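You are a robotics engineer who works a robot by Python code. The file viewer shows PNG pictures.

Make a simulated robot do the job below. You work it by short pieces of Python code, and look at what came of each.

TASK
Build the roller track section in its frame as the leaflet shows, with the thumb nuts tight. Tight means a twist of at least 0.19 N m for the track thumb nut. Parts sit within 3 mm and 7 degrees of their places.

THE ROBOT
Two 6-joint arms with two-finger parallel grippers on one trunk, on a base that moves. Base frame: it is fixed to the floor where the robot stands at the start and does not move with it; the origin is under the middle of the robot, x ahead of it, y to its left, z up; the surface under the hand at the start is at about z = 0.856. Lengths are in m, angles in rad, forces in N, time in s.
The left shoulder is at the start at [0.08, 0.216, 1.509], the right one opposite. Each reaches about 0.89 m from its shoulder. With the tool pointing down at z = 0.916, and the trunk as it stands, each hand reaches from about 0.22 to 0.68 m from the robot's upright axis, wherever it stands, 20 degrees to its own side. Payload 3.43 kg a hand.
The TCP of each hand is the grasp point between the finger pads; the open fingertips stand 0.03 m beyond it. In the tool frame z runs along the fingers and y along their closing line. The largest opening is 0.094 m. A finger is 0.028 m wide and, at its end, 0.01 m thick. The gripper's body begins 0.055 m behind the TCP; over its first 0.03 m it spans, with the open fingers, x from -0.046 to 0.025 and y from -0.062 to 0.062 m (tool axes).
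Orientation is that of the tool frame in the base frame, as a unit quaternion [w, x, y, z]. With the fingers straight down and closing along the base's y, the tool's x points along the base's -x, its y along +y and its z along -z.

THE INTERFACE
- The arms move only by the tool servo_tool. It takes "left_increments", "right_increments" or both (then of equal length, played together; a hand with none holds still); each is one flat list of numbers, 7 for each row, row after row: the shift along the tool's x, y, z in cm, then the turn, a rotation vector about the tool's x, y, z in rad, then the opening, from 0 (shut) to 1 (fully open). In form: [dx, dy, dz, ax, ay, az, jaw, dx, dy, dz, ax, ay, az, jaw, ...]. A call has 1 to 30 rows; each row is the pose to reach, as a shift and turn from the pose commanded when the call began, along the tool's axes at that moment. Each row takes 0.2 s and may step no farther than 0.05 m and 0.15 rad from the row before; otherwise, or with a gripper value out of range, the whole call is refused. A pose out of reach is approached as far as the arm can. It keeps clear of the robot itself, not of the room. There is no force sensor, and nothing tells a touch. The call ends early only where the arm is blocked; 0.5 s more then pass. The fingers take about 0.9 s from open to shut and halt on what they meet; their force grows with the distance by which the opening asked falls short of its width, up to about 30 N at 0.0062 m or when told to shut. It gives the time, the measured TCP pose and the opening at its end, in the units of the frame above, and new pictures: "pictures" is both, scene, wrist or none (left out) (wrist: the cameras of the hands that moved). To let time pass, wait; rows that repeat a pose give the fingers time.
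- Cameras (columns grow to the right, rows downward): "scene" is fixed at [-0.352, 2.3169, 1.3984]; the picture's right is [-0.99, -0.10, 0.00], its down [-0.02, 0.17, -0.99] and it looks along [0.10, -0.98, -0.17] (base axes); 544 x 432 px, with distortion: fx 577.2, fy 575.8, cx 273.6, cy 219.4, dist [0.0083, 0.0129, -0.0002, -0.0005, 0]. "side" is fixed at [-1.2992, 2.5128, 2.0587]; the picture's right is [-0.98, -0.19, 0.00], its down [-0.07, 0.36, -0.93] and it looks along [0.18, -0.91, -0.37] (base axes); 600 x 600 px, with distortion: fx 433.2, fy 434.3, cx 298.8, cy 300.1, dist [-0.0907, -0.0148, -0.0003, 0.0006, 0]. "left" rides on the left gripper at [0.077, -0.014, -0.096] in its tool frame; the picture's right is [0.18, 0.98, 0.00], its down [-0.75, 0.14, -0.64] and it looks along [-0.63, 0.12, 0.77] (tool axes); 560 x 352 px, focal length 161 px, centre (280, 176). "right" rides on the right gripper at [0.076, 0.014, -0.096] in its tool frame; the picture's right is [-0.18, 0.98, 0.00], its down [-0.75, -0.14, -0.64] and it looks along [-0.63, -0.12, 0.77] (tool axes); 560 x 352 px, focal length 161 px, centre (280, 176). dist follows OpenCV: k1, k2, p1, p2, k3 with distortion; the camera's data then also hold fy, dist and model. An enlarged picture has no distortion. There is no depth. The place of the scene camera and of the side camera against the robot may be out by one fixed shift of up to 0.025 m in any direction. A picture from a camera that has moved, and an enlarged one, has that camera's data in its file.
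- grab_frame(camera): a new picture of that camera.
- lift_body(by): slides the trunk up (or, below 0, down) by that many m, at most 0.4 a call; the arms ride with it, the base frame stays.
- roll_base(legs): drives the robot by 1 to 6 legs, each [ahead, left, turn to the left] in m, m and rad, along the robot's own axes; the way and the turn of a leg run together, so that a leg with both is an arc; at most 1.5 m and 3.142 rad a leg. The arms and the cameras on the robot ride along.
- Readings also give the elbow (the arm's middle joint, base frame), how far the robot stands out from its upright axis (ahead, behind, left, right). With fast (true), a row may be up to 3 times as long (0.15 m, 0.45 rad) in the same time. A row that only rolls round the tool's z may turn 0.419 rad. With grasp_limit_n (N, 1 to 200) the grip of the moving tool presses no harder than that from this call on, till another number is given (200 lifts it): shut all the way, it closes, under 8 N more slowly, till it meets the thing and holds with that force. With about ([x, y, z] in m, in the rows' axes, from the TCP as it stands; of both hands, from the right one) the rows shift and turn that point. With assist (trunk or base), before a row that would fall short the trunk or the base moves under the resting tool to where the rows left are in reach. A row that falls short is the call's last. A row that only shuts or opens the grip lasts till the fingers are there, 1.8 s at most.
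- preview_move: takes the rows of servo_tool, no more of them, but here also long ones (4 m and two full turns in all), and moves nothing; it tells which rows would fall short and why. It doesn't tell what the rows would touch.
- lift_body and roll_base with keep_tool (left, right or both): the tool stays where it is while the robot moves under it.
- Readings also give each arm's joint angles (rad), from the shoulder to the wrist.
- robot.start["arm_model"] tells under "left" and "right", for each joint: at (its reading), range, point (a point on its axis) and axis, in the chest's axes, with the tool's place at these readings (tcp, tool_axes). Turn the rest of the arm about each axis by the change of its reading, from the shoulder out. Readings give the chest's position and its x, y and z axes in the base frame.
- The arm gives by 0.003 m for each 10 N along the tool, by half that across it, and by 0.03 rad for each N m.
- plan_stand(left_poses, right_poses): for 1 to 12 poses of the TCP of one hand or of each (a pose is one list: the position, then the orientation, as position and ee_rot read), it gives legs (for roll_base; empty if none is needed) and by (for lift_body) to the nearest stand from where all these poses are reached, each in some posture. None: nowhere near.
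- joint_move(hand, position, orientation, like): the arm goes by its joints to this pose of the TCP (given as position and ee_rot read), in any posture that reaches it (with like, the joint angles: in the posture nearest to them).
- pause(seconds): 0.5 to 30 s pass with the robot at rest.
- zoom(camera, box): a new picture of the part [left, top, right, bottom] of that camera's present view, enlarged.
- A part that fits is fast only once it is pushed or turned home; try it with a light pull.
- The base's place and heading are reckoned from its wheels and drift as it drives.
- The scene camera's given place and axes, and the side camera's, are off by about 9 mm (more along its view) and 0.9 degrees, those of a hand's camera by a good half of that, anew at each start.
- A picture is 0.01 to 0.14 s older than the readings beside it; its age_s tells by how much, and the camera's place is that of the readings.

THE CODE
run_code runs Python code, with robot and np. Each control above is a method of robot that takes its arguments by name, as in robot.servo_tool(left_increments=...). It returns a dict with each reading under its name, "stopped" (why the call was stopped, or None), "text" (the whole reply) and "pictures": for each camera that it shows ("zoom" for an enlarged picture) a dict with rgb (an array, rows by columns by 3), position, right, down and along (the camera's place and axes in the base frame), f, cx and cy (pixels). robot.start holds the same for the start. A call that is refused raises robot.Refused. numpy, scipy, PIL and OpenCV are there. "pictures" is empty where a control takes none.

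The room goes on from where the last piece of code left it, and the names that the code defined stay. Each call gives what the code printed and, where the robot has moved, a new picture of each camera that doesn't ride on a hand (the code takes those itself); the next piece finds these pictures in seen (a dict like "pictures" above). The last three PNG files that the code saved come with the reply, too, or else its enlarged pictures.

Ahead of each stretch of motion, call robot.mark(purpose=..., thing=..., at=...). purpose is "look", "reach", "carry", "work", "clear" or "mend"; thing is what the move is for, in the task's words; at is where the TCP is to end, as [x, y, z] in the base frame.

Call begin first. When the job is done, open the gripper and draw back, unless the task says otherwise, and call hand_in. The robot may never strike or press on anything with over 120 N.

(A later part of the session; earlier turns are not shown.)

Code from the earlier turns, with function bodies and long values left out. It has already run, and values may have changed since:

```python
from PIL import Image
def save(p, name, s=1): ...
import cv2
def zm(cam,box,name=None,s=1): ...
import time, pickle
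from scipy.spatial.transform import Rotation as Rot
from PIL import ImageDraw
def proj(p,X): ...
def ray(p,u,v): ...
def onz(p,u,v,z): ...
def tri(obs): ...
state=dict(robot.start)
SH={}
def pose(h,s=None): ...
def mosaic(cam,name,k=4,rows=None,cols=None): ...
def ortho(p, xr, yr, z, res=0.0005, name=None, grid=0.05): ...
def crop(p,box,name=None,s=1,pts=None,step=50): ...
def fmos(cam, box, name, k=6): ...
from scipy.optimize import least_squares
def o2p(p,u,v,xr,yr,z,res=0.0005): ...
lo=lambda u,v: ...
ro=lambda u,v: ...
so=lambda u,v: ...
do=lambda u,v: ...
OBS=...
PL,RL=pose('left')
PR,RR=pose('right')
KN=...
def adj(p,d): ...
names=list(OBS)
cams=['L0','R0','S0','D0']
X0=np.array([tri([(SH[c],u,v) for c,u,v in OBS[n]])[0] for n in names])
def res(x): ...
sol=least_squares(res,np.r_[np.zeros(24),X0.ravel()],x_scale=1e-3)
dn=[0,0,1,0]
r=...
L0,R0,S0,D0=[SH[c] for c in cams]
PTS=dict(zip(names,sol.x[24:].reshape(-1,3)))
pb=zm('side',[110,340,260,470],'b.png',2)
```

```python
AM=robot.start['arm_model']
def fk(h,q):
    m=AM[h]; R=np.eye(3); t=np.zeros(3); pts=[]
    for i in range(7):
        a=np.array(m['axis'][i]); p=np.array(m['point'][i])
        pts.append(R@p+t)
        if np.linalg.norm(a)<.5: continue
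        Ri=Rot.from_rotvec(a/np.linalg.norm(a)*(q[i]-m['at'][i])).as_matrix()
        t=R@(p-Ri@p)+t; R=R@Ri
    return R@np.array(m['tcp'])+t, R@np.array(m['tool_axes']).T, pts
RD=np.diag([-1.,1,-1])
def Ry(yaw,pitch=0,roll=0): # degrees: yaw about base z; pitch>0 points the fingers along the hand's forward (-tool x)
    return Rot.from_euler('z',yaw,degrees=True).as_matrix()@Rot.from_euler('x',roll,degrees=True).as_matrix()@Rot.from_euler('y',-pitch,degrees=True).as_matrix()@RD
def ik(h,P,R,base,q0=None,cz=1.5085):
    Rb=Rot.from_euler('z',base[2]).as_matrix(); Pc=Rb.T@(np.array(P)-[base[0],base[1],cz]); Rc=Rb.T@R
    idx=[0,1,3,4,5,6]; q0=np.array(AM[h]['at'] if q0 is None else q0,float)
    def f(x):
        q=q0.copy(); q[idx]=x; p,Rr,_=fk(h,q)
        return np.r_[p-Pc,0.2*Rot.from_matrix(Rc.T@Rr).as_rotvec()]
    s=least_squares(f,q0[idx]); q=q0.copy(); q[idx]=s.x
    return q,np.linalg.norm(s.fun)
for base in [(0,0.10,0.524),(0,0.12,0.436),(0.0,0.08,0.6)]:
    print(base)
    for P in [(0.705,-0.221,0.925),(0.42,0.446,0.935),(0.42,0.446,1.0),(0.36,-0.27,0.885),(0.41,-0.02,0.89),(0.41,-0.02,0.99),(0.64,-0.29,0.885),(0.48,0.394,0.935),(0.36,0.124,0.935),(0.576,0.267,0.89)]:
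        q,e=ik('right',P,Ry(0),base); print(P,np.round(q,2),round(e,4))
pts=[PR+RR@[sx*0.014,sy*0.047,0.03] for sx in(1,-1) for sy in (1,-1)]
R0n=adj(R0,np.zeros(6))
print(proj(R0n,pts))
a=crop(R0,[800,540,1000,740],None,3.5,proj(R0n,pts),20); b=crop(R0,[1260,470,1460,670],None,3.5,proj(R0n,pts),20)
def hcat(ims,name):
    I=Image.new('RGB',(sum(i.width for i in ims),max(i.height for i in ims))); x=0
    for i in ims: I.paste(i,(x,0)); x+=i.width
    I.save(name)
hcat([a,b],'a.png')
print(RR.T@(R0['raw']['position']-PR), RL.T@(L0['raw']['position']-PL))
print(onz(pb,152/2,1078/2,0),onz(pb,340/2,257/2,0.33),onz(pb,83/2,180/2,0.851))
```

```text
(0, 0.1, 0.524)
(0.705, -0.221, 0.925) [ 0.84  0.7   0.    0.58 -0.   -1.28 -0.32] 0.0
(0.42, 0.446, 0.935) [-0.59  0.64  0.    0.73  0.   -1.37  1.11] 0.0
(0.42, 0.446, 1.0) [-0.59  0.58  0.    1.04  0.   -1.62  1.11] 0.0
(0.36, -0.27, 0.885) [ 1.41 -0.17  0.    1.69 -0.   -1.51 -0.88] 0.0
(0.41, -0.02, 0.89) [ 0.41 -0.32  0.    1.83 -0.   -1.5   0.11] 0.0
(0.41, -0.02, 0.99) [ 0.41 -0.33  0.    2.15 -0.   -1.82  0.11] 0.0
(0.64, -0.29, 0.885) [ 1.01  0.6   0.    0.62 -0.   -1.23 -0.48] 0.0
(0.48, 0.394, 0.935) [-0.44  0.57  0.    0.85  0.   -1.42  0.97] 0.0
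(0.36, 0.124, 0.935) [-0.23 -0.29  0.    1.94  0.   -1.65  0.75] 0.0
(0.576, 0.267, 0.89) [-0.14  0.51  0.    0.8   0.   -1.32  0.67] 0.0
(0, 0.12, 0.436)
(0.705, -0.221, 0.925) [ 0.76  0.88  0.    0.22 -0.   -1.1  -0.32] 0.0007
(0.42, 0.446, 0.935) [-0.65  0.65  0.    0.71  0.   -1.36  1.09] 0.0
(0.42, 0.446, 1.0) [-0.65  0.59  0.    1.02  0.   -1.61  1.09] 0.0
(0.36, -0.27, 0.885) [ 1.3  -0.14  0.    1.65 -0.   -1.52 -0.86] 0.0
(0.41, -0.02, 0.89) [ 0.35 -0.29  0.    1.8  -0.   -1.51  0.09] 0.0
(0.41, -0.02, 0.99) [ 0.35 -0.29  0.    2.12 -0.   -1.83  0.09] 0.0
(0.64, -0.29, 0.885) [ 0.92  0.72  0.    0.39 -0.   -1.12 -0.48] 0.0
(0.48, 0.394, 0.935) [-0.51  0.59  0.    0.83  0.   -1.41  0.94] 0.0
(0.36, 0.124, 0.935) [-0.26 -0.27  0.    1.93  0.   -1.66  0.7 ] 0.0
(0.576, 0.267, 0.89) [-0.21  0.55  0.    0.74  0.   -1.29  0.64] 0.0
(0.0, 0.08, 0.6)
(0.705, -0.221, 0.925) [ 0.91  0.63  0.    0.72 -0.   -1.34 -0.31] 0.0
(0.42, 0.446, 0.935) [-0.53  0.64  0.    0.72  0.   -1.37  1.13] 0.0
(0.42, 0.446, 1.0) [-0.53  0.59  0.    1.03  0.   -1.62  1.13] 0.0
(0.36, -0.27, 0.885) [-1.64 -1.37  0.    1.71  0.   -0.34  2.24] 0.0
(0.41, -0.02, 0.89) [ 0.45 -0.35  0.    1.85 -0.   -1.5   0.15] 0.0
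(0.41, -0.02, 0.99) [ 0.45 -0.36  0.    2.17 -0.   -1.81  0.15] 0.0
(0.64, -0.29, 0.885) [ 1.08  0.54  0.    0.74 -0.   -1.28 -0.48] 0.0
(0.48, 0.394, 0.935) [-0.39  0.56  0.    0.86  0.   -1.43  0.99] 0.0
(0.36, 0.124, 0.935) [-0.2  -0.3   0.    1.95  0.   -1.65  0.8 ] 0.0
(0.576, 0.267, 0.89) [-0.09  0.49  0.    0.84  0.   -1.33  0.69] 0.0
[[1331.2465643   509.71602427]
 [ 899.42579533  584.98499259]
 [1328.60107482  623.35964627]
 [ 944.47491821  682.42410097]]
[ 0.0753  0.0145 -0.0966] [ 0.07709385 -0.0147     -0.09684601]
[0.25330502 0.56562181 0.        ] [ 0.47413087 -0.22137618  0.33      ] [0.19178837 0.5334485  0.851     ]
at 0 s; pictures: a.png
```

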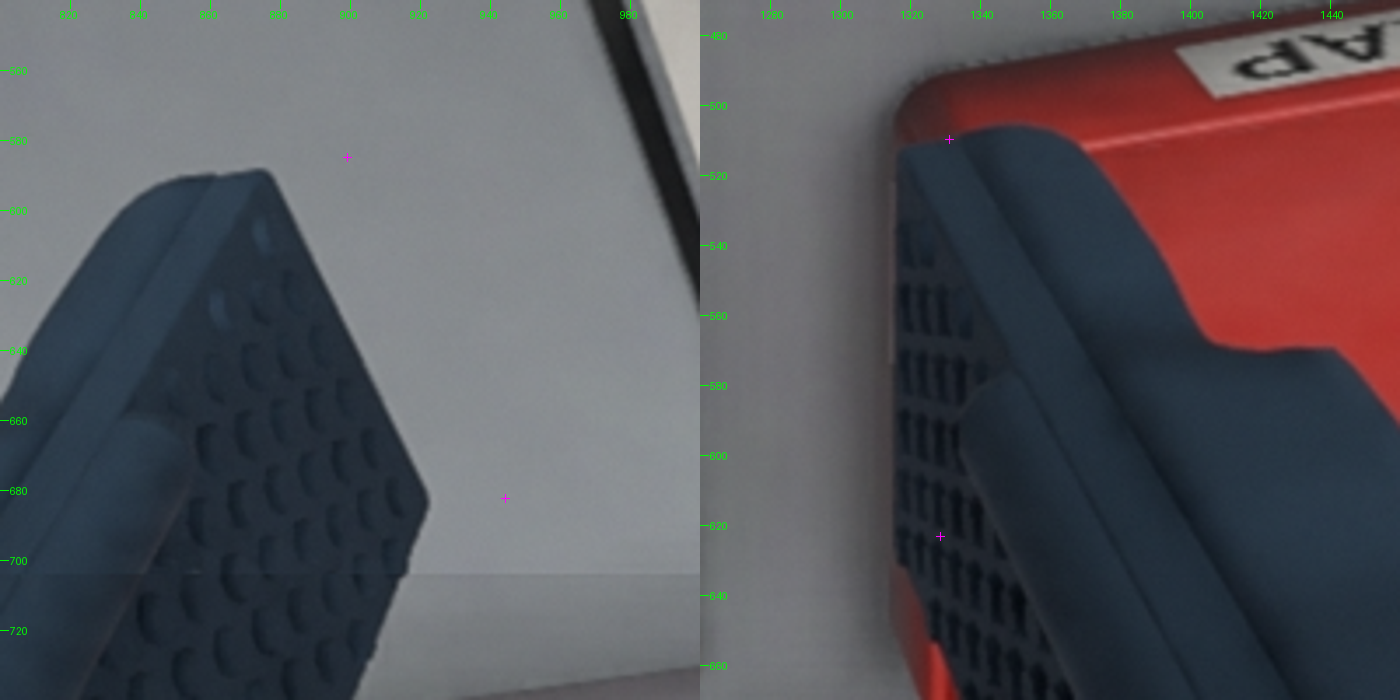

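```python
def ypr(R):
    e=Rot.from_matrix(R@RD.T).as_euler('ZXY',degrees=True); return np.array([e[0],-e[2],e[1]])
CMD={h:np.r_[pose(h)[0],0,0,0,1.0] for h in ['left','right']}   # x,y,z,yaw,pitch,roll,jaw
def W(p,yaw=0,jaw=None,pitch=0,roll=0,v=0.22,b=0.04): return dict(x=np.r_[p,yaw,pitch,roll,np.nan if jaw is None else jaw],v=v,b=b)
def plan(h,wps,acc=0.45,w=0.65,n=None):
    X=[CMD[h].copy()]
    for q in wps:
        x=q['x'].copy()
        if np.isnan(x[6]): x[6]=X[-1][6]
        X.append(x)
    X=np.array(X); pts=[X[0]]; vs=[wps[0]['v']]
    def L(a,b): return max(np.linalg.norm(a[:3]-b[:3]),np.radians(np.linalg.norm(a[3:6]-b[3:6]))*0.1,1e-6)
    for i in range(1,len(X)):
        a=pts[-1].copy()
        if i<len(X)-1:
            r=min(wps[i-1]['b'],L(X[i-1],X[i])*(0.5 if i>1 else 0.8),L(X[i],X[i+1])*(0.5 if i<len(X)-2 else 0.8))
            p0=X[i]+(X[i-1]-X[i])*r/L(X[i-1],X[i]); p1=X[i]+(X[i+1]-X[i])*r/L(X[i],X[i+1])
        else: p0=X[i]
        for t in np.linspace(0,1,101)[1:]: pts.append(a+(p0-a)*t); vs.append(wps[i-1]['v'])
        if i<len(X)-1:
            for t in np.linspace(0,1,61)[1:]:
                pts.append((1-t)**2*p0+2*t*(1-t)*X[i]+t*t*p1)
                vs.append(min(max(np.sqrt(acc*1.3*max(r,1e-3)),0.02),(1-t)*wps[i-1]['v']+t*wps[i]['v']))
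    pts=np.array(pts); vs=np.array(vs)
    dp=np.linalg.norm(np.diff(pts[:,:3],axis=0),axis=1); da=np.radians(np.linalg.norm(np.diff(pts[:,3:6],axis=0),axis=1))
    ds=np.maximum(np.maximum(dp,da*0.1),1e-9)
    vl=np.r_[0,np.minimum(vs[1:],w*ds/np.maximum(da,1e-12))]; vl[-1]=0
    for i in range(1,len(vl)): vl[i]=min(vl[i],np.sqrt(vl[i-1]**2+2*acc*ds[i-1]))
    for i in range(len(vl)-2,-1,-1): vl[i]=min(vl[i],np.sqrt(vl[i+1]**2+2*acc*ds[i]))
    T=np.r_[0,np.cumsum(2*ds/np.maximum(vl[1:]+vl[:-1],1e-5))]
    N=max(int(np.ceil(T[-1]/0.2-1e-6)),1,n or 0)
    ts=np.linspace(0,T[-1],N+1)[1:]
    return np.stack([np.interp(ts,T,pts[:,k]) for k in range(7)],1)
def torows(c,path):
    R0_=Ry(*c[3:6]); out=[]
    for x in path:
        out+=list(R0_.T@(x[:3]-c[:3])*100)+list(Rot.from_matrix(R0_.T@Ry(*x[3:6])).as_rotvec())+[float(np.clip(x[6],0,1))]
    return [float(v) for v in out]
LOG=[]
def report(h='right'):
    P,R=pose(h); e=ypr(R); d=(e-CMD[h][3:6]+180)%360-180
    print(h,'t',state['time_s'],'pos',np.round(P,4),'err mm',np.round((P-CMD[h][:3])*1000,1),'ypr',np.round(e,2),'err',np.round(d,2),'gap',state[h+'_finger_gap'],'q',state[h+'_joint angles'])
def upd(r):
    global state
    state={**state,**{k:v for k,v in r.items() if k!='pictures'}}; LOG.append((dict(state),{k:v.copy() for k,v in CMD.items()}))
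    if r['stopped']: print('STOPPED:',r['stopped'],'\n',r['text'])
def play(paths,quiet=False,**kw):
    n=len(next(iter(paths.values()))); 
    for i in range(0,n,30):
        args={h+'_increments':torows(CMD[h],p[i:i+30]) for h,p in paths.items()}
        r=robot.servo_tool(**args,**kw)
        for h,p in paths.items(): CMD[h]=p[i:i+30][-1].copy()
        upd(r)
        if r['stopped']: raise RuntimeError('stopped')
    if not quiet:
        for h in paths: report(h)
    return r
def go(wps,h='right',acc=0.45,**kw): return play({h:plan(h,wps,acc=acc)},**kw)
def prev(wps,h='right'):
    p=plan(h,wps); r=robot.preview_move(**{h+'_increments':torows(CMD[h],p[:30])}); print(len(p),r['text'])
wr=[W([0.42,-0.19,1.03],0,0.5)]; wl=[W([0.45,0.36,1.07],20)]
prev(wr); prev(wl,'left')
n=max(len(plan('right',wr)),len(plan('left',wl)))
robot.mark(purpose='reach',thing='black roller',at=[0.42,-0.19,1.03])
r=play({'right':plan('right',wr,n=n),'left':plan('left',wl,n=n)}); print(r['text'])
R1=mosaic('right','R1'); P,R=pose('right'); print(R.T@(R1['raw']['position']-P))
ortho(R1,[0.32,0.80],[-0.45,0.2],0.865,name='a.png')
```

```text
7 right hand would fall short: row 3 (row 3: joint 5 at its end (1 is at the shoulder); short by 0.038 m and 0.0 rad; another posture of the arm reaches the last pose; with assist the robot looks for a place from which the rows are in reach)
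6 left hand would fall short: row 5, 6 (row 5: joint 5 at its end (1 is at the shoulder); short by 0.02 m and 0.052 rad; no clear posture reaches the last pose from here; it does with the base -0.071 m ahead and 0.071 to the left; it does with the tool turned by [0.244, -0.105, 0.0] rad about the base axes; with assist the robot looks for a place from which the rows are in reach)
right t 2.0 pos [ 0.5207 -0.2166  1.0696] err mm [100.7 -26.6  39.6] ypr [-0.    0.23  0.  ] err [0.   0.23 0.  ] gap 0.0649 q [0.002, 0.283, 0.0, 1.733, 0.0, -2.011, 0.0]
left t 2.0 pos [0.4616 0.3197 1.0432] err mm [ 11.6 -40.3 -26.8] ypr [12.63  0.09 -0.24] err [-7.37  0.09 -0.24] gap 0.094 q [0.265, 0.147, 0.0, 1.836, 0.003, -1.983, -0.045]
time_s: 2.0
left_position: [0.4616, 0.3197, 1.0432]
left_ee_rot: [0.001, -0.11, 0.994, -0.002]
left_finger_gap: 0.094
left_joint angles: [0.265, 0.147, 0.0, 1.836, 0.003, -1.983, -0.045]
left_elbow: [0.1688, 0.2371, 1.156]
right_position: [0.5207, -0.2166, 1.0696]
right_ee_rot: [0.002, 0.0, 1.0, 0.0]
right_finger_gap: 0.0649
right_joint angles: [0.002, 0.283, 0.0, 1.733, 0.0, -2.011, 0.0]
right_elbow: [0.2183, -0.2155, 1.1709]
right hand out of reach, approached as far as the arm can: row 4 (row 4: joint 5 at its end (1 is at the shoulder); short by 0.04 m and 0.0 rad)
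left joints allow a turn about the tool's z of: [2.967, -2.967]
right joints allow a turn about the tool's z of: [2.967, -2.967]
trunk travel left (down, up): [-0.84, 0.0]
robot x, y, heading: [-0.0002, -0.0, 0.001]
stands out: [0.567, 0.332, 0.383, 0.304]
chest position: [0.0005, 0.0009, 1.5085]
chest axes: [[1.0, 0.0, -0.0004], [0.0, 1.0, -0.0002], [0.0004, 0.0002, 1.0]]
[ 0.07812217  0.0129     -0.09461324]
at 2 s; pictures: scene, side, a.png
```

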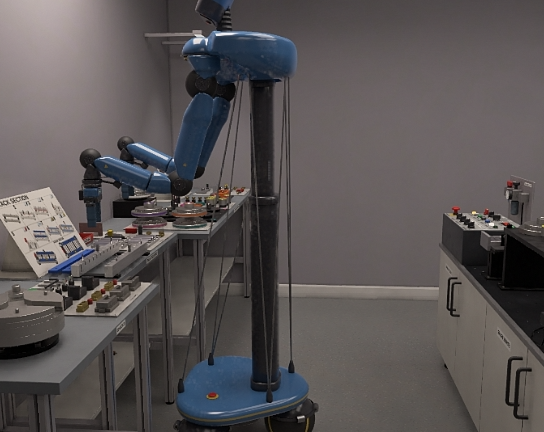

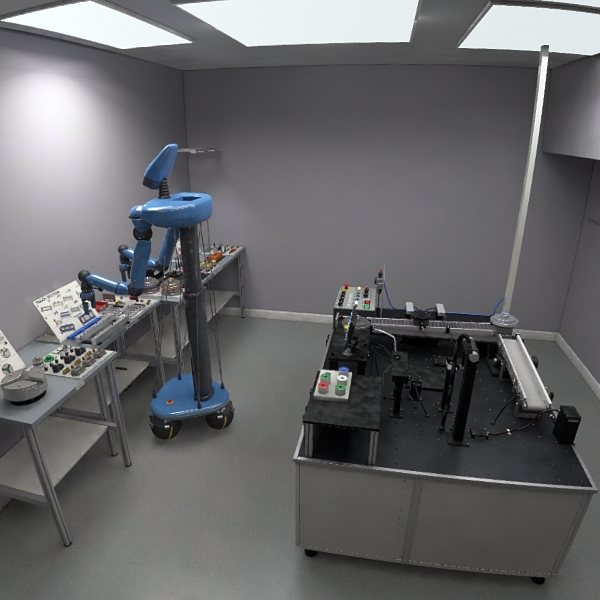

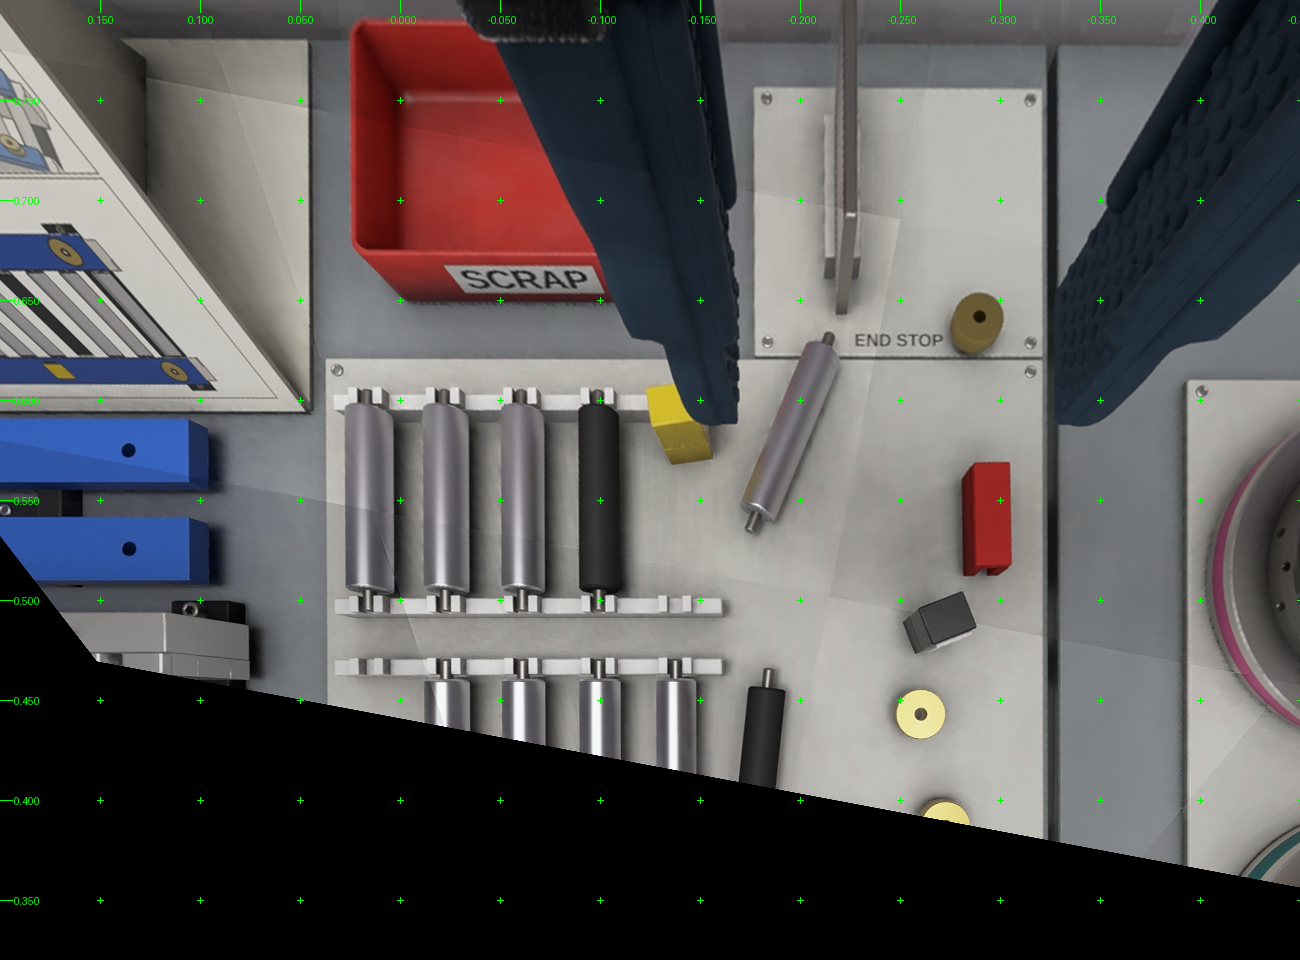

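```python
print(robot.preview_move(right_increments=[0,0,0,0,0,0,0.7])['text'])
def fkw(h,s=None):
    s=s or state
    p,R,pts=fk(h,s[h+'_joint angles']); A=np.array(s['chest axes']).T
    U,_,Vt=np.linalg.svd(A); A=U@Vt
    return A@p+s['chest position'],A@R
def camR(p): 
    A=np.stack([p['raw'][k] if 'raw' in p else p[k] for k in ['right','down','along']],1); U,_,Vt=np.linalg.svd(A); return U@Vt
for s,p,h in [(robot.start,R0,'right'),(state,R1,'right'),(robot.start,L0,'left')]:
    P,R=fkw(h,s); P2,R2=pose(h,s)
    print(np.round(P,4),P2,np.round(R.T@(p['raw']['position']-P),4),np.round(Rot.from_matrix(R.T@camR(p)).as_rotvec(),4),np.round(Rot.from_matrix(R2.T@camR(p)).as_rotvec(),4))
for i in range(3):
    p=robot.grab_frame(camera='right')['pictures']['right']; print(p['position'],p['along'])
p=robot.grab_frame(camera='left')['pictures']['left']; P,R=fkw('left'); print(P,state['left_position'],R.T@(p['position']-P))
```

```text
every row is in reach
[ 0.5821 -0.2305  1.0987] [ 0.5813 -0.2313  1.0977] [ 0.076   0.0137 -0.0957] [-0.505  -0.6095  1.6775] [-0.5059 -0.6104  1.6774]
[ 0.5203 -0.2157  1.0693] [ 0.5207 -0.2166  1.0696] [ 0.0777  0.0118 -0.095 ] [-0.5047 -0.6082  1.675 ] [-0.5049 -0.6098  1.6768]
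[0.4845 0.2541 1.0004] [0.485  0.2532 0.9992] [ 0.0762 -0.0156 -0.0959] [-0.5789 -0.4792  1.3267] [-0.5819 -0.4823  1.3259]
[ 0.4422 -0.2037  1.1639] [ 0.6338 -0.1191 -0.7642]
[ 0.4422 -0.2037  1.1639] [ 0.6338 -0.1191 -0.7642]
[ 0.4422 -0.2037  1.1639] [ 0.6338 -0.1191 -0.7642]
[0.46187307 0.31954519 1.04376693] [0.4616, 0.3197, 1.0432] [ 0.07534277 -0.01573629 -0.09687579]
at 2 s; pictures: scene, side
```

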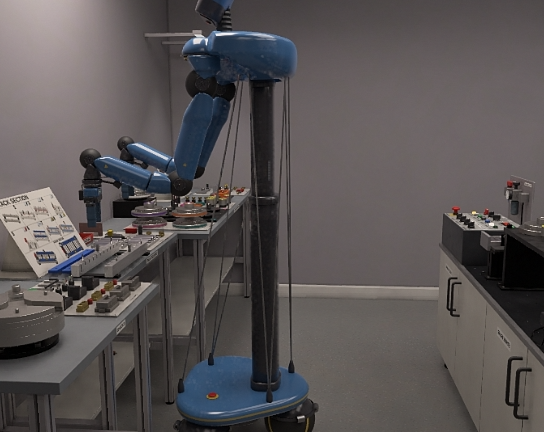

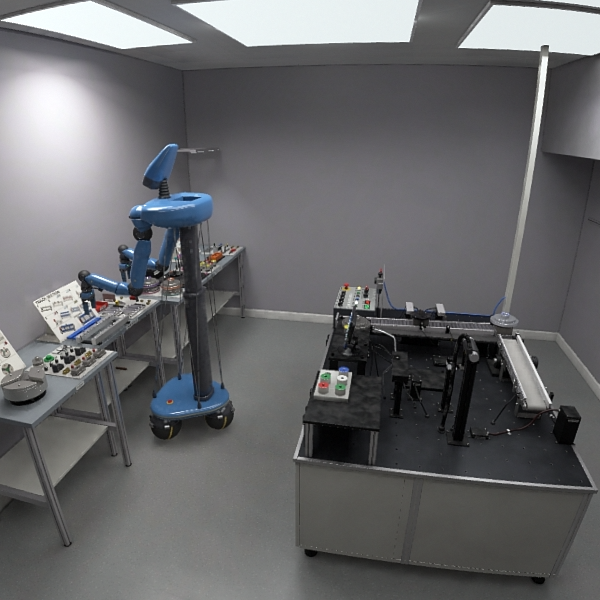

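```python
def sync(h):
    P,R=fkw(h); e=ypr(R); e[0]=CMD[h][3]+(e[0]-CMD[h][3]+180)%360-180
    CMD[h]=np.r_[P,e,state[h+'_finger_gap']/0.094]
sync('right'); sync('left'); CMD['left'][6]=1.0; print(CMD)
def check(h,path,base=None):
    base=base or state['robot x, y, heading']; q=np.array(state[h+'_joint angles'],float); rg=np.array(AM[h]['range']); worst=9
    for x in path:
        q,e=ik(h,x[:3],Ry(*x[3:6]),base,q,state['chest position'][2])
        m=np.minimum(q-rg[:,0],rg[:,1]-q); m[2]=9; m[3]=min(m[3],q[3]-0.25); m[5]=m[5]+0.02
        if e>5e-4 or m.min()<0.015: raise RuntimeError('limit at %s q=%s e=%.4f'%(np.round(x,3),np.round(q,3),e))
    return q
def go(wps,h='right',acc=0.45,w=0.65,**kw):
    p=plan(h,wps,acc=acc,w=w); check(h,p); r=play({h:p},**kw)
    if 'out of reach' in r['text'] or 'short' in r['text']: print(r['text']); sync(h); raise RuntimeError('short')
    return r
def report(h='right'):
    P,R=pose(h); Pf,Rf=fkw(h); e=ypr(Rf); d=(e-CMD[h][3:6]+180)%360-180
    print(h,'t',state['time_s'],'cmd',np.round(CMD[h],4),'| read-cmd mm',np.round((P-CMD[h][:3])*1000,1),'fk-cmd',np.round((Pf-CMD[h][:3])*1000,1),'deg',np.round(d,2),'gap',state[h+'_finger_gap'],'q7',state[h+'_joint angles'][6])
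for b in [(0,0,0),(0,0.05,0.26),(0,0.1,0.524)]: print(np.round(ik('right',[0.42,-0.19,0.99],Ry(0),b)[0],2))
robot.mark(purpose='reach',thing='black roller',at=[0.42,-0.19,0.99])
go([W([0.42,-0.19,0.99],0,0.5)])
def shot(name,cam='right',**kw):
    q=mosaic(cam,name,**kw); q['cmd']=CMD[cam].copy(); q['fk']=fkw(cam); q['gap']=state[cam+'_finger_gap']; q['base']=state['robot x, y, heading']; return q
R2=shot('R2')
r=robot.roll_base(legs=[[0.026,0.098,0.524]],keep_tool='right'); upd(r); print(r['text']); report()
R3=shot('R3')
ortho(R2,[0.30,0.70],[-0.45,0.1],0.865,name='a.png',res=0.0004)
ortho(R3,[0.30,0.70],[-0.45,0.1],0.865,name='b.png',res=0.0004)
```

```text
{'left': array([ 4.61873073e-01,  3.19545186e-01,  1.04376693e+00,  1.25362360e+01,
       -1.02264902e-02, -1.61015051e-01,  1.00000000e+00]), 'right': array([ 0.52033387, -0.21567264,  1.06932633, -0.12031616,  0.28134355,
       -0.0112946 ,  0.69042553])}
[-0.08 -0.03  0.    1.87  0.   -1.84  0.07]
[ 0.44 -0.17  0.    2.01 -0.   -1.84 -0.18]
[ 1.06 -0.19  0.    2.04 -0.   -1.84 -0.53]
right t 4.3 cmd [ 0.42 -0.19  0.99  0.    0.    0.    0.5 ] | read-cmd mm [ 0.6  1.  -0.3] fk-cmd [0.1 1.4 0.6] deg [ 0.06 -0.11 -0.17] gap 0.047 q7 0.077
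time_s: 9.3
left_position: [0.2438, 0.6083, 1.0424]
left_ee_rot: [0.001, -0.361, 0.933, -0.002]
left_finger_gap: 0.094
left_joint angles: [0.265, 0.147, 0.0, 1.834, 0.003, -1.981, -0.044]
left_elbow: [0.0259, 0.3923, 1.1564]
right_position: [0.4188, -0.1912, 0.9893]
right_ee_rot: [-0.001, -0.001, 1.0, 0.0]
right_finger_gap: 0.047
right_joint angles: [1.059, -0.195, 0.0, 2.037, 0.0, -1.841, -0.543]
right_elbow: [0.149, -0.0295, 1.1479]
trunk travel left (down, up): [-0.84, 0.0]
robot x, y, heading: [0.0019, 0.1048, 0.515]
stands out: [0.511, 0.391, 0.383, 0.515]
chest position: [-0.0003, 0.103, 1.5075]
chest axes: [[0.8685, 0.4957, -0.0004], [-0.4957, 0.8685, -0.0002], [0.0002, 0.0004, 1.0]]
right t 9.3 cmd [ 0.42 -0.19  0.99  0.    0.    0.    0.5 ] | read-cmd mm [-1.2 -1.2 -0.7] fk-cmd [-2.4 -0.1 -0.6] deg [ 0.15  0.05 -0.05] gap 0.047 q7 -0.543
at 9 s; pictures: scene, side, a.png, b.png
```

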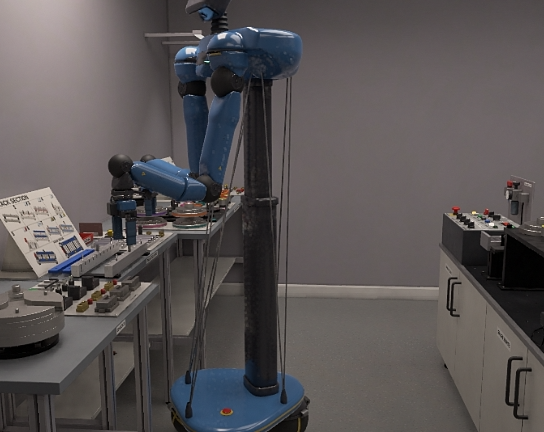

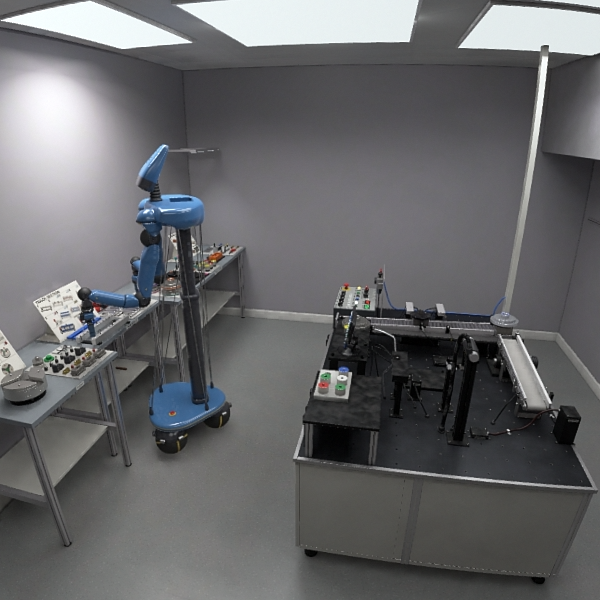

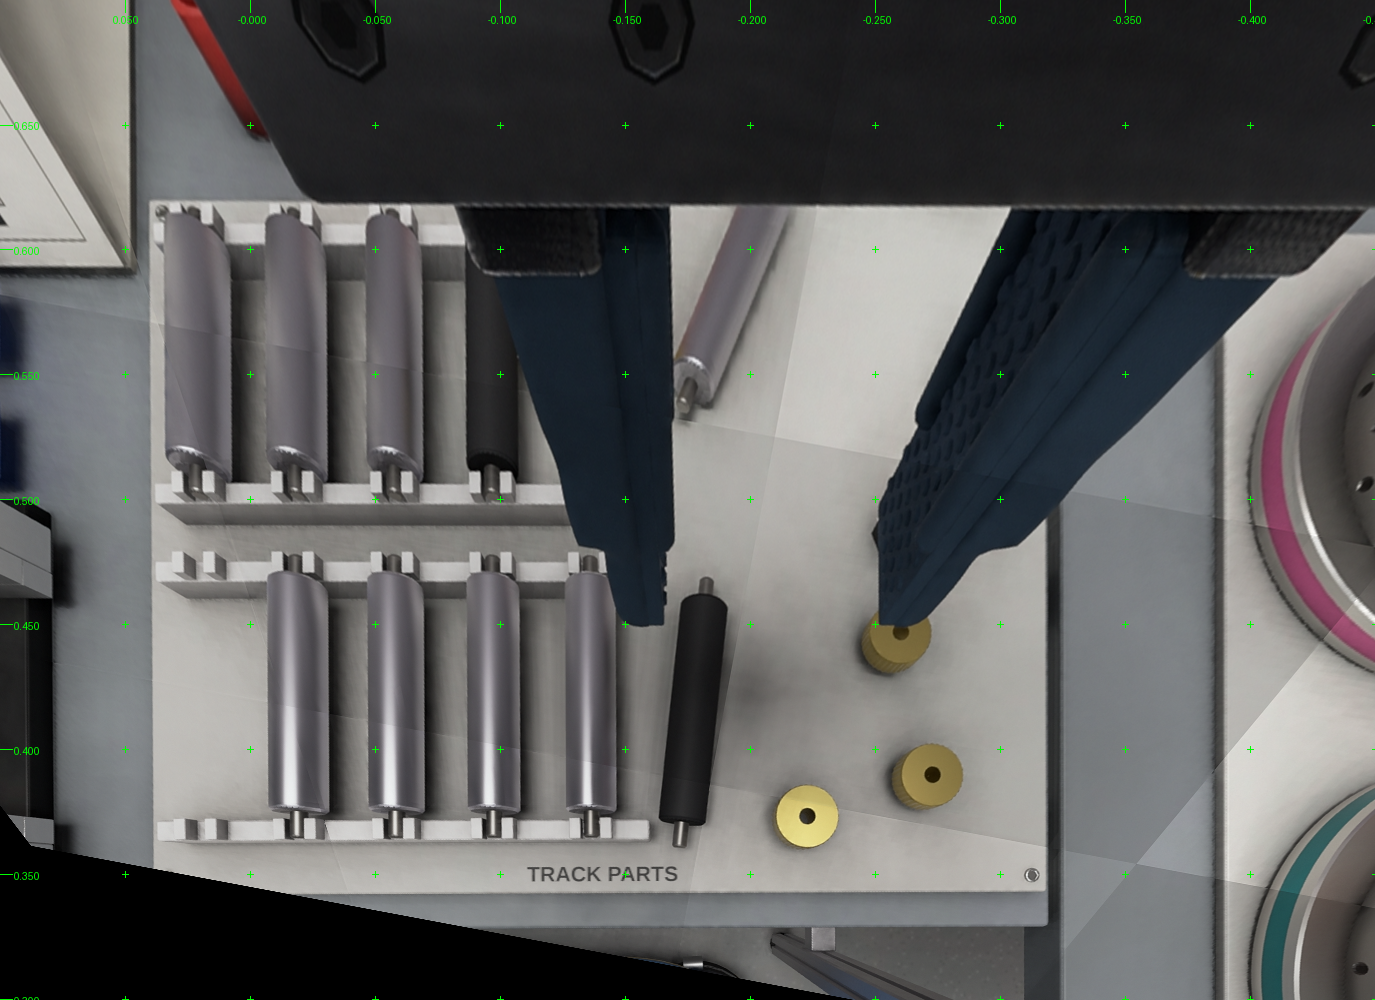

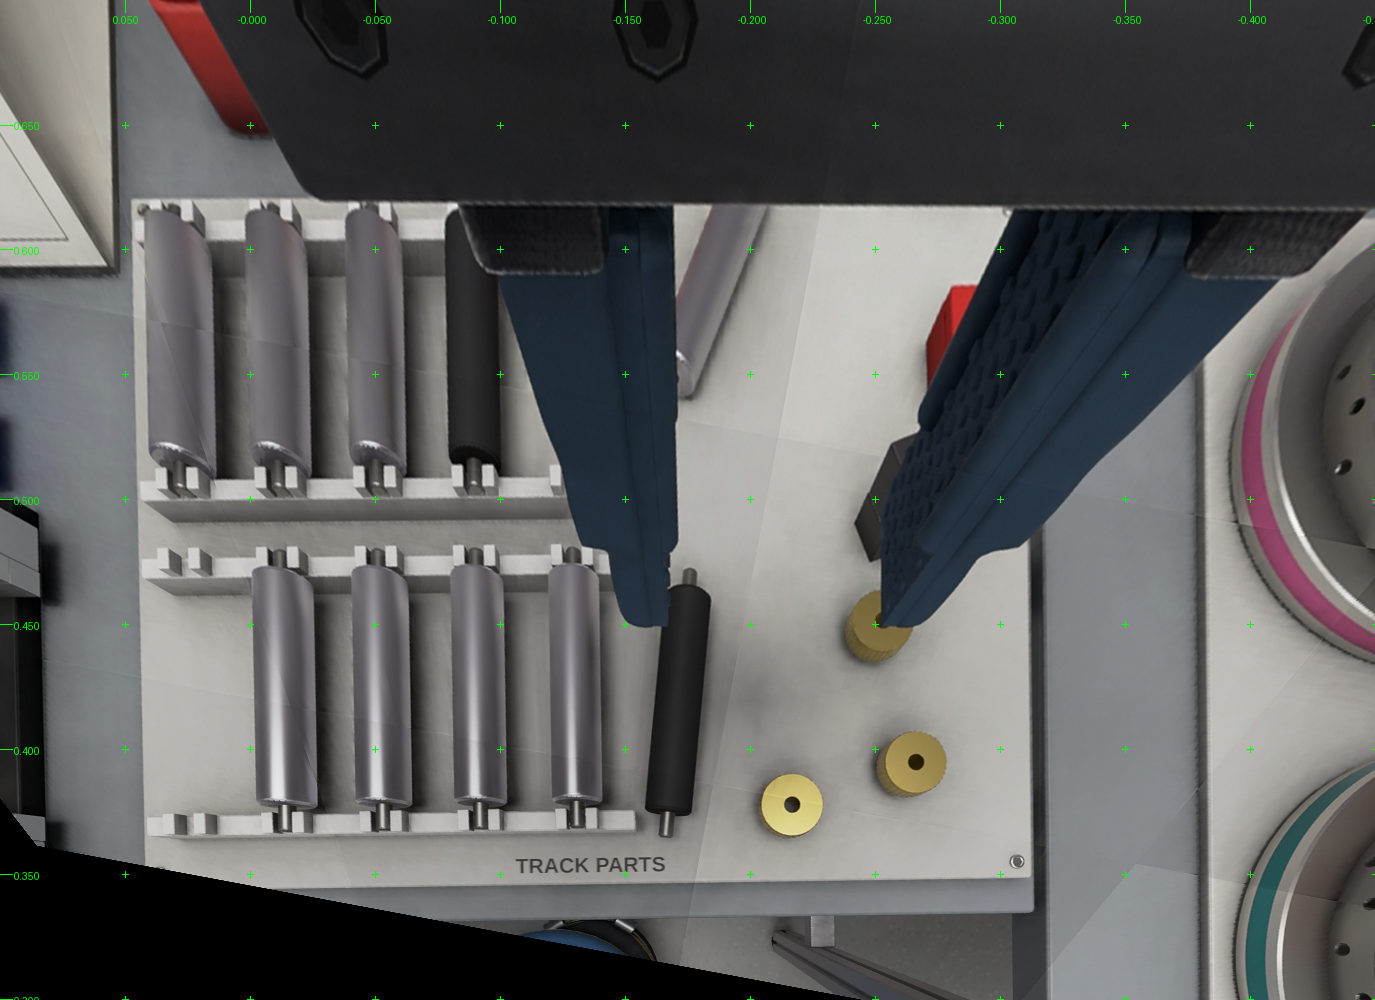

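```python
R0['tool']=pose('right',robot.start); R0['fk']=fkw('right',robot.start); R0['gap']=0.094
R1['fk']=fkw('right',LOG[0][0]); R1['gap']=0.0649
L0['fk']=fkw('left',robot.start)
# nominal mount
MR=np.array([[-0.1835,0.983,0],[-0.7541,-0.14,-0.6417],[-0.6306,-0.1186,0.767]]).T
U,_,Vt=np.linalg.svd(MR); MR=U@Vt; Mt=np.array([0.0764,0.0138,-0.0958])
for n in ['R0','R1','R2','R3']:
    p=SH[n]; Rt=camR(p)@MR.T; Pt=p['raw']['position']-Rt@Mt
    print(n,np.round(Pt,4),np.round(p['tool'][0],4),np.round(p['fk'][0],4),np.round(ypr(Rt),2),np.round(ypr(p['tool'][1]),2),np.round(ypr(p['fk'][1]),2))
ims=[]
for n,g in [('R0',0.094),('R1',0.0649),('R2',0.047)]:
    p=SH[n]
    for sy in (-1,1):
        c=MR.T@(np.array([0,sy*g/2,0.03])-Mt); u,v=1120+643*c[0]/c[2]-15,704+643*c[1]/c[2]
        ims.append(crop(p,[u-60,v-80,u+60,v+80],None,4.5,None,20))
hcat(ims[0:2],'a.png');hcat(ims[2:4],'b.png');hcat(ims[4:6],'c.png')
```

```text
R0 [ 0.5825 -0.2307  1.0986] [ 0.5813 -0.2313  1.0977] [ 0.5821 -0.2305  1.0987] [-0.12  0.08  0.02] [-0. -0.  0.] [-0.01  0.06 -0.  ]
R1 [ 0.519  -0.2176  1.0684] [ 0.5207 -0.2166  1.0696] [ 0.5203 -0.2157  1.0693] [-0.08  0.25 -0.01] [-0.    0.23  0.  ] [-0.12  0.28 -0.01]
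R2 [ 0.4197 -0.1892  0.9913] [ 0.4206 -0.189   0.9897] [ 0.4201 -0.1886  0.9906] [-0.   -0.19 -0.14] [ 0.   -0.11 -0.23] [ 0.06 -0.11 -0.17]
R3 [ 0.419  -0.1909  0.9901] [ 0.4188 -0.1912  0.9893] [ 0.4176 -0.1901  0.9894] [-0.01  0.19  0.01] [ 0.11 -0.11  0.  ] [ 0.15  0.05 -0.05]
at 9 s; pictures: a.png, b.png, c.png
```

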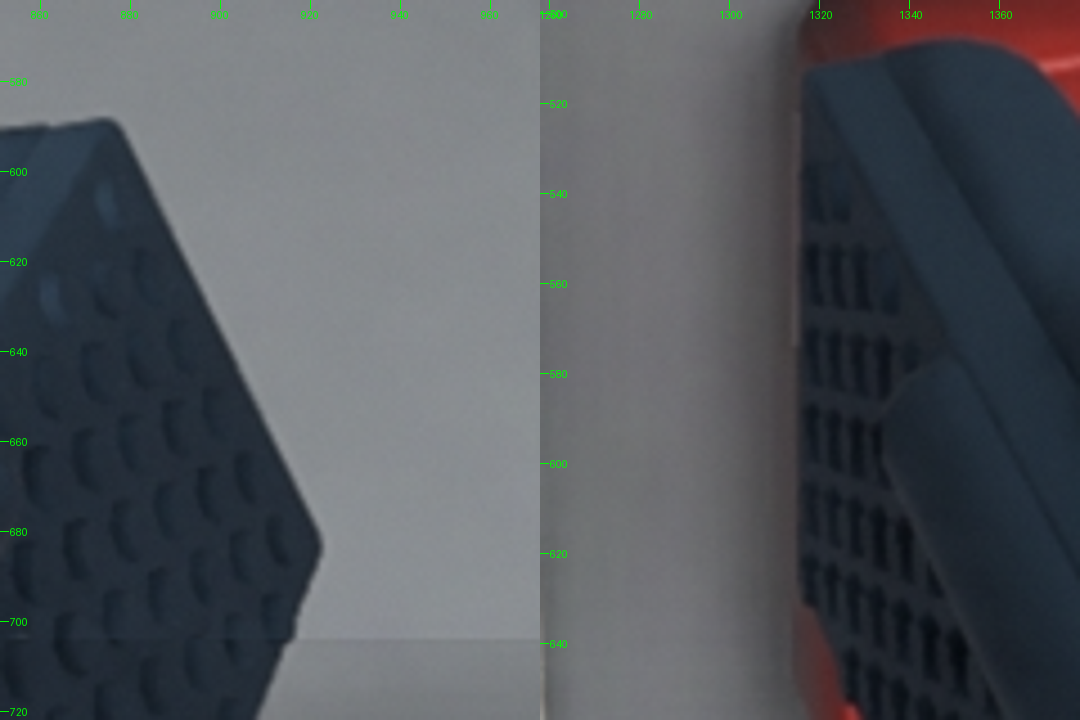

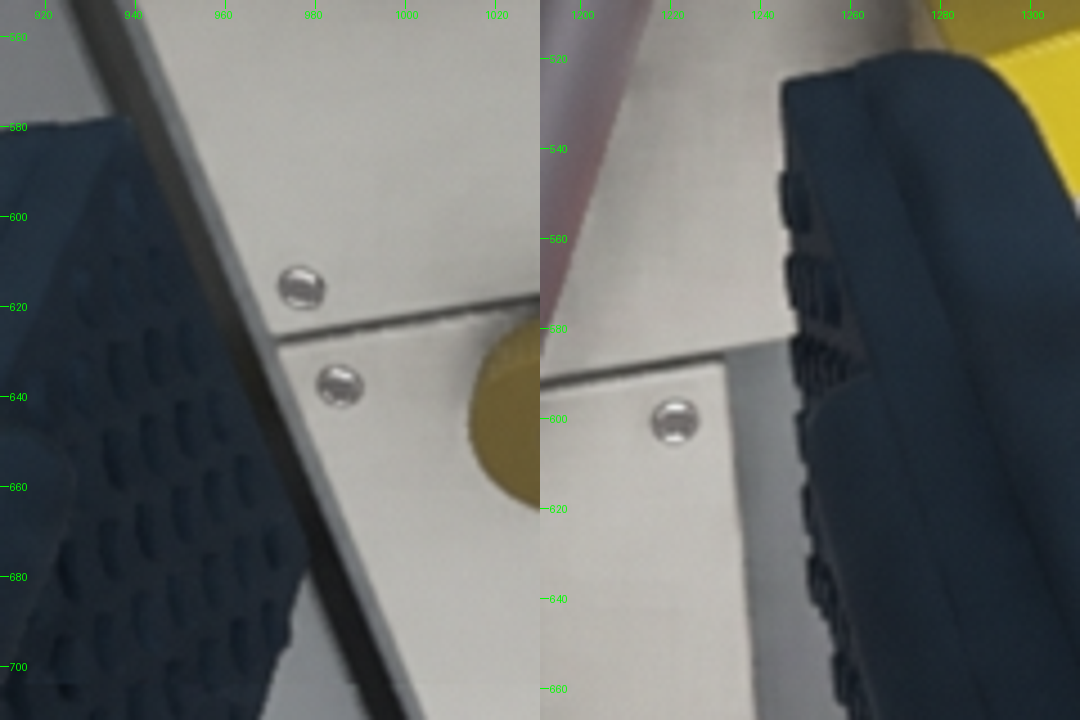

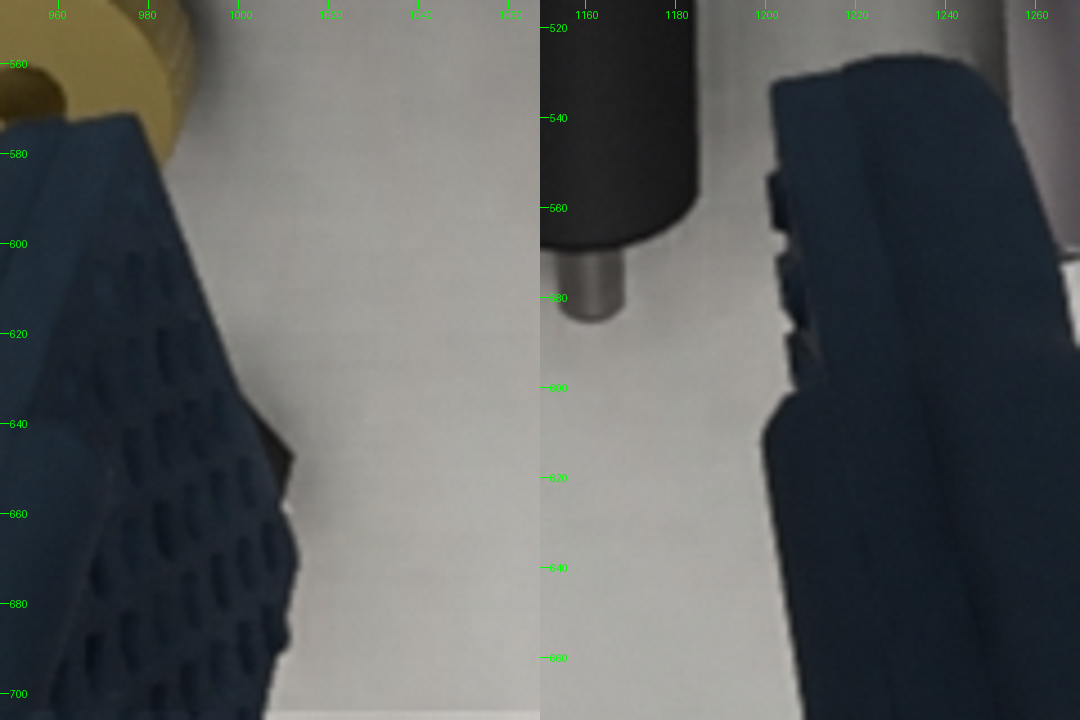

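```python
def rawp(p): return adj(p,np.zeros(6))
def meanpose(p):
    if 'mp' in p: return p['mp']
    Rt=camR(p)@MR.T; Pt=p['raw']['position']-Rt@Mt
    P=(Pt+p['tool'][0]+p['fk'][0])/3
    R=Rot.from_matrix([Rt,p['tool'][1],p['fk'][1]]).mean(weights=[1,0.7,1]).as_matrix()
    p['mp']=(P,R); return p['mp']
FING=[(0.094,1,-1,876.5,587.5),(0.094,-1,-1,923.3,683.5),(0.094,1,1,1316,513.2),(0.094,-1,1,1316,630),
      (0.047,1,-1,977.3,570.7),(0.047,-1,-1,1013.8,670),(0.047,1,1,1201,532)]
def mk(n,xr,yr,z,res): 
    p=rawp(SH[n]); return lambda u,v:(n,)+o2p(p,u,v,xr,yr,z,res)
r0=mk('R0',[0.40,0.85],[-0.45,0.25],0.865,0.0005); r1=mk('R1',[0.32,0.80],[-0.45,0.2],0.865,0.0005)
r2=mk('R2',[0.30,0.70],[-0.45,0.1],0.865,0.0004); r3=mk('R3',[0.30,0.70],[-0.45,0.1],0.865,0.0004)
def add(n,*o): OBS.setdefault(n,[]); OBS[n]=[a for a in OBS[n] if a[0] not in [b[0] for b in o]]+list(o)
add('scrA',r1(337,370),r2(160.5,212)); add('scrB',r1(767.5,342)); add('scrC',r1(1030.5,371.5))
add('scrF',r1(767,98.5),r0(863,186.5)); add('scrG',r1(1030.5,99.5),r0(1128,187)); add('scrH',r1(1030.5,342.5),r0(1128.5,432)); add('scrI',r1(1202,391),r0(1300.5,481))
add('nut4',r1(979.5,317)); add('nut1',r1(920.5,714),r2(900.5,632),so(1021,243),do(792,316)); add('fsR',r1(128.5,450.5)); add('plateN',r1(851,214))
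add('scrE',r2(1031.5,875),r3(1017,861.5)); add('nut2',r2(932.5,774.5),r3(916,762),so(1133,239),do(864,316)); add('nut3',r2(807.5,816),r3(792,804.5),so(1137,258),do(851,340))
add('txtT',r2(533,868),r3(522,860)); add('txtS',r2(672,874),r3(660,864))
# rack blocks (centres of their tops)
add('rb1',r1(358,664),r2(178,559),r3(163,555.5)); add('rb2',r1(379,664),r2(209,559),r3(194.5,555.5))
add('rb3',r2(180,828),r3(169,824)); add('rb4',r2(211.5,828),r3(200,824))
add('rb5',r1(662,603),r0(757,702)); add('rb6',r1(687,603),r0(781,702))
add('nsR',r1(129,548.5))
G=dict(mount=np.zeros(6),odo=np.zeros(3),fing=np.array([0.0007,0.0138,0.03]),d={c:sol.x[6*i:6*i+6].copy() for i,c in enumerate(cams) if c!='R0'})
OC=np.array([0.42,0,0])
def odoT(o):
    R=Rot.from_euler('z',o[2]).as_matrix(); return R,OC+np.r_[o[:2],0]-R@OC
def mount(m): return Mt+m[:3],Rot.from_rotvec(m[3:]).as_matrix()@MR
def toolpose(p,d,odo):
    P,R=meanpose(p)
    if p.get('base',[0,0,0])[2]>0.1: Ro,to=odoT(odo); P=Ro@P+to; R=Ro@R
    return P+d[:3],Rot.from_rotvec(d[3:]).as_matrix()@R
def camfrom(p,P,R,m=None):
    t,M=mount(G['mount'] if m is None else m); A=R@M
    q=dict(p); q.update(position=P+R@t,right=A[:,0],down=A[:,1],along=A[:,2],TP=(P,R)); return q
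def view(n,d=None,m=None,odo=None):
    p=SH[n]; d=G['d'].get(n,np.zeros(6)) if d is None else d
    if p['cam']!='right': return adj(p,d)
    P,R=toolpose(p,d,G['odo'] if odo is None else odo); return camfrom(p,P,R,m)
EXTRA=[]
def BA(verbose=True):
    from scipy.sparse import lil_matrix
    ns=[n for n in OBS if len(OBS[n])>=2]; cs=sorted({o[0] for n in ns for o in OBS[n]})
    X0=np.array([PTS[n] if n in PTS else tri([(view(c),u,v) for c,u,v in OBS[n]])[0] for n in ns])
    byc={c:[(i,o[1],o[2]) for i,n in enumerate(ns) for o in OBS[n] if o[0]==c] for c in cs}
    idx={c:np.array([a[0] for a in byc[c]]) for c in cs}; uv={c:np.array([a[1:] for a in byc[c]]) for c in cs}
    k=12+6*len(cs); ni={n:i for i,n in enumerate(ns)}
    def f(x,detail=False):
        m,odo,fg=x[:6],x[6:9],x[9:12]; X=x[k:].reshape(-1,3); r=[]; det={}
        for j,c in enumerate(cs):
            d=x[12+6*j:18+6*j]; V=view(c,d,m,odo)
            e=(proj(V,X[idx[c]])-uv[c])/(0.7*V['f']/643 if V['cam'] in('right','left') else 1.0); det[c]=e
            r.append((e*np.sqrt(1/np.sqrt(1+(e/2)**2))).ravel())
            s={'right':(0.0005,0.0012),'left':(0.004,0.008)}.get(V['cam'],(0.015,0.012))
            r+=[d[:3]/s[0],d[3:]/s[1]]
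            for P,ob in KN:
                for cc,u,v in ob:
                    if cc==c: r.append((proj(V,P)-[u,v])/2.0)
        t,M=mount(m); ef=[]
        for g,sx,sy,u,v in FING:
            c=M.T@(np.array([sx*fg[1],sy*(g/2+fg[0]),fg[2]])-t); ef+=[1120+643*c[0]/c[2]-u,704+643*c[1]/c[2]-v]
        det['fing']=np.array(ef); r+=[np.array(ef)/0.7,m[:3]/0.004,m[3:]/0.008,(fg-[0.0007,0.0138,0.03])/[0.0007,0.0005,0.0005],odo/0.02]
        for fn in EXTRA: r.append(np.atleast_1d(fn(lambda n:X[ni[n]])))
        return det if detail else np.concatenate(r)
    x0=np.r_[G['mount'],G['odo'],G['fing'],np.concatenate([G['d'].get(c,np.zeros(6)) for c in cs]),X0.ravel()]
    s=least_squares(f,x0,x_scale=1e-3,method='lm' ,max_nfev=len(x0)*12); x=s.x
    G.update(mount=x[:6],odo=x[6:9],fing=x[9:12]); 
    for j,c in enumerate(cs): G['d'][c]=x[12+6*j:18+6*j]
    for n,P in zip(ns,x[k:].reshape(-1,3)): PTS[n]=P
    if verbose:
        sd=np.sqrt(np.diag(np.linalg.inv(s.jac.T@s.jac)))
        print('mount',np.round(x[:6]*1000,2),'+-',np.round(sd[:6]*1000,2)); print('odo',np.round(x[6:9]*1000,2),'+-',np.round(sd[6:9]*1000,2),'fing',np.round(x[9:12]*1000,2))
        det=f(x,True); print('fing',np.round(det['fing'],1))
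        for c in cs:
            e=np.linalg.norm(det[c],axis=1); print(c,len(e),'rms %.2f'%np.sqrt(np.mean(e**2)),np.round(G['d'][c]*1000,1),[(ns[i],round(v,1)) for i,v in zip(idx[c],e) if v>3])
t=time.time(); BA(); print(time.time()-t)
for n in PTS: print(n,np.round(PTS[n],4))
```

```text
mount [-2.49  6.27 -0.59 10.95  6.59  0.37] +- [0.52 0.61 0.76 3.43 3.14 2.12]
odo [ -0.66  -6.71 -13.71] +- [0.75 0.67 1.78] fing [ 0.97 13.99 29.88]
fing [ 0.  -0.4  0.3  1.1  0.2  0.2 -0.6 -2.4 -0.1 -0.5  0.2  1.4  0.2  0.7]
D0 23 rms 0.58 [ -4.3 -12.3   4.5  -6.4   8.5  -2.5] []
L0 11 rms 0.23 [ 1.  -0.7  0.5  0.1 -1.7  2.5] []
R0 16 rms 0.30 [-0.2 -0.   0.2  0.6  0.2 -0.7] []
R1 15 rms 1.13 [ 0.3  0.7  0.3  1.4 -0.5  0.1] [('rb1', np.float64(3.8))]
R2 11 rms 0.67 [-0.2 -0.8 -0.7 -0.7  0.6 -0.7] []
R3 9 rms 0.87 [-0.  -0.   0.3 -0.5 -0.1 -0. ] []
S0 24 rms 0.84 [-14.3 -14.3  -3.5   5.    3.3 -12. ] [('sens', np.float64(3.4))]
7.08480167388916
FLb [0.4804 0.3944 0.8983]
FLt [0.4809 0.3939 0.9215]
FRb [0.4799 0.1251 0.9   ]
FRt [0.4792 0.1254 0.923 ]
NLb [0.3596 0.3933 0.899 ]
NLt [0.3591 0.393  0.922 ]
NRb [0.3589 0.1235 0.9004]
NRt [0.3582 0.1237 0.9236]
FPt [0.4811 0.2589 0.9258]
NPt [0.3585 0.2588 0.927 ]
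fsS [0.5754 0.267  0.8682]
fsR [0.574  0.1335 0.8691]
fsL [0.5761 0.4019 0.8673]
nsL [0.5277 0.4024 0.8679]
scrA [0.6213 0.0422 0.8558]
scrB [ 0.6371 -0.1781  0.8551]
scrC [ 0.6221 -0.3143  0.8564]
scrD [0.3505 0.0431 0.8583]
scrE [ 0.3514 -0.3139  0.8585]
nut4 [ 0.6409 -0.2836  0.8702]
plateN [ 0.6498 -0.216   0.9197]
plateF [ 0.7584 -0.2159  0.9155]
sens [ 0.4894 -0.2594  0.8998]
yel [ 0.5836 -0.1383  0.8985]
red [ 0.5407 -0.2848  0.8817]
scrF [ 0.7625 -0.1781  0.8549]
scrG [ 0.7635 -0.3145  0.8548]
scrH [ 0.6371 -0.3145  0.8561]
scrI [ 0.6118 -0.4029  0.8575]
nut1 [ 0.4451 -0.2543  0.8718]
nut2 [ 0.3899 -0.2664  0.8723]
nut3 [ 0.3739 -0.2179  0.8723]
txtT [ 0.3546 -0.1074  0.8533]
txtS [ 0.352  -0.1656  0.8587]
rb1 [0.4693 0.0186 0.8754]
rb2 [0.469  0.0068 0.8761]
rb3 [0.3696 0.0253 0.8681]
rb4 [0.3694 0.0124 0.869 ]
rb5 [ 0.4987 -0.1285  0.8752]
rb6 [ 0.4987 -0.1404  0.8759]
at 9 s; pictures: none, as the robot has not moved
```

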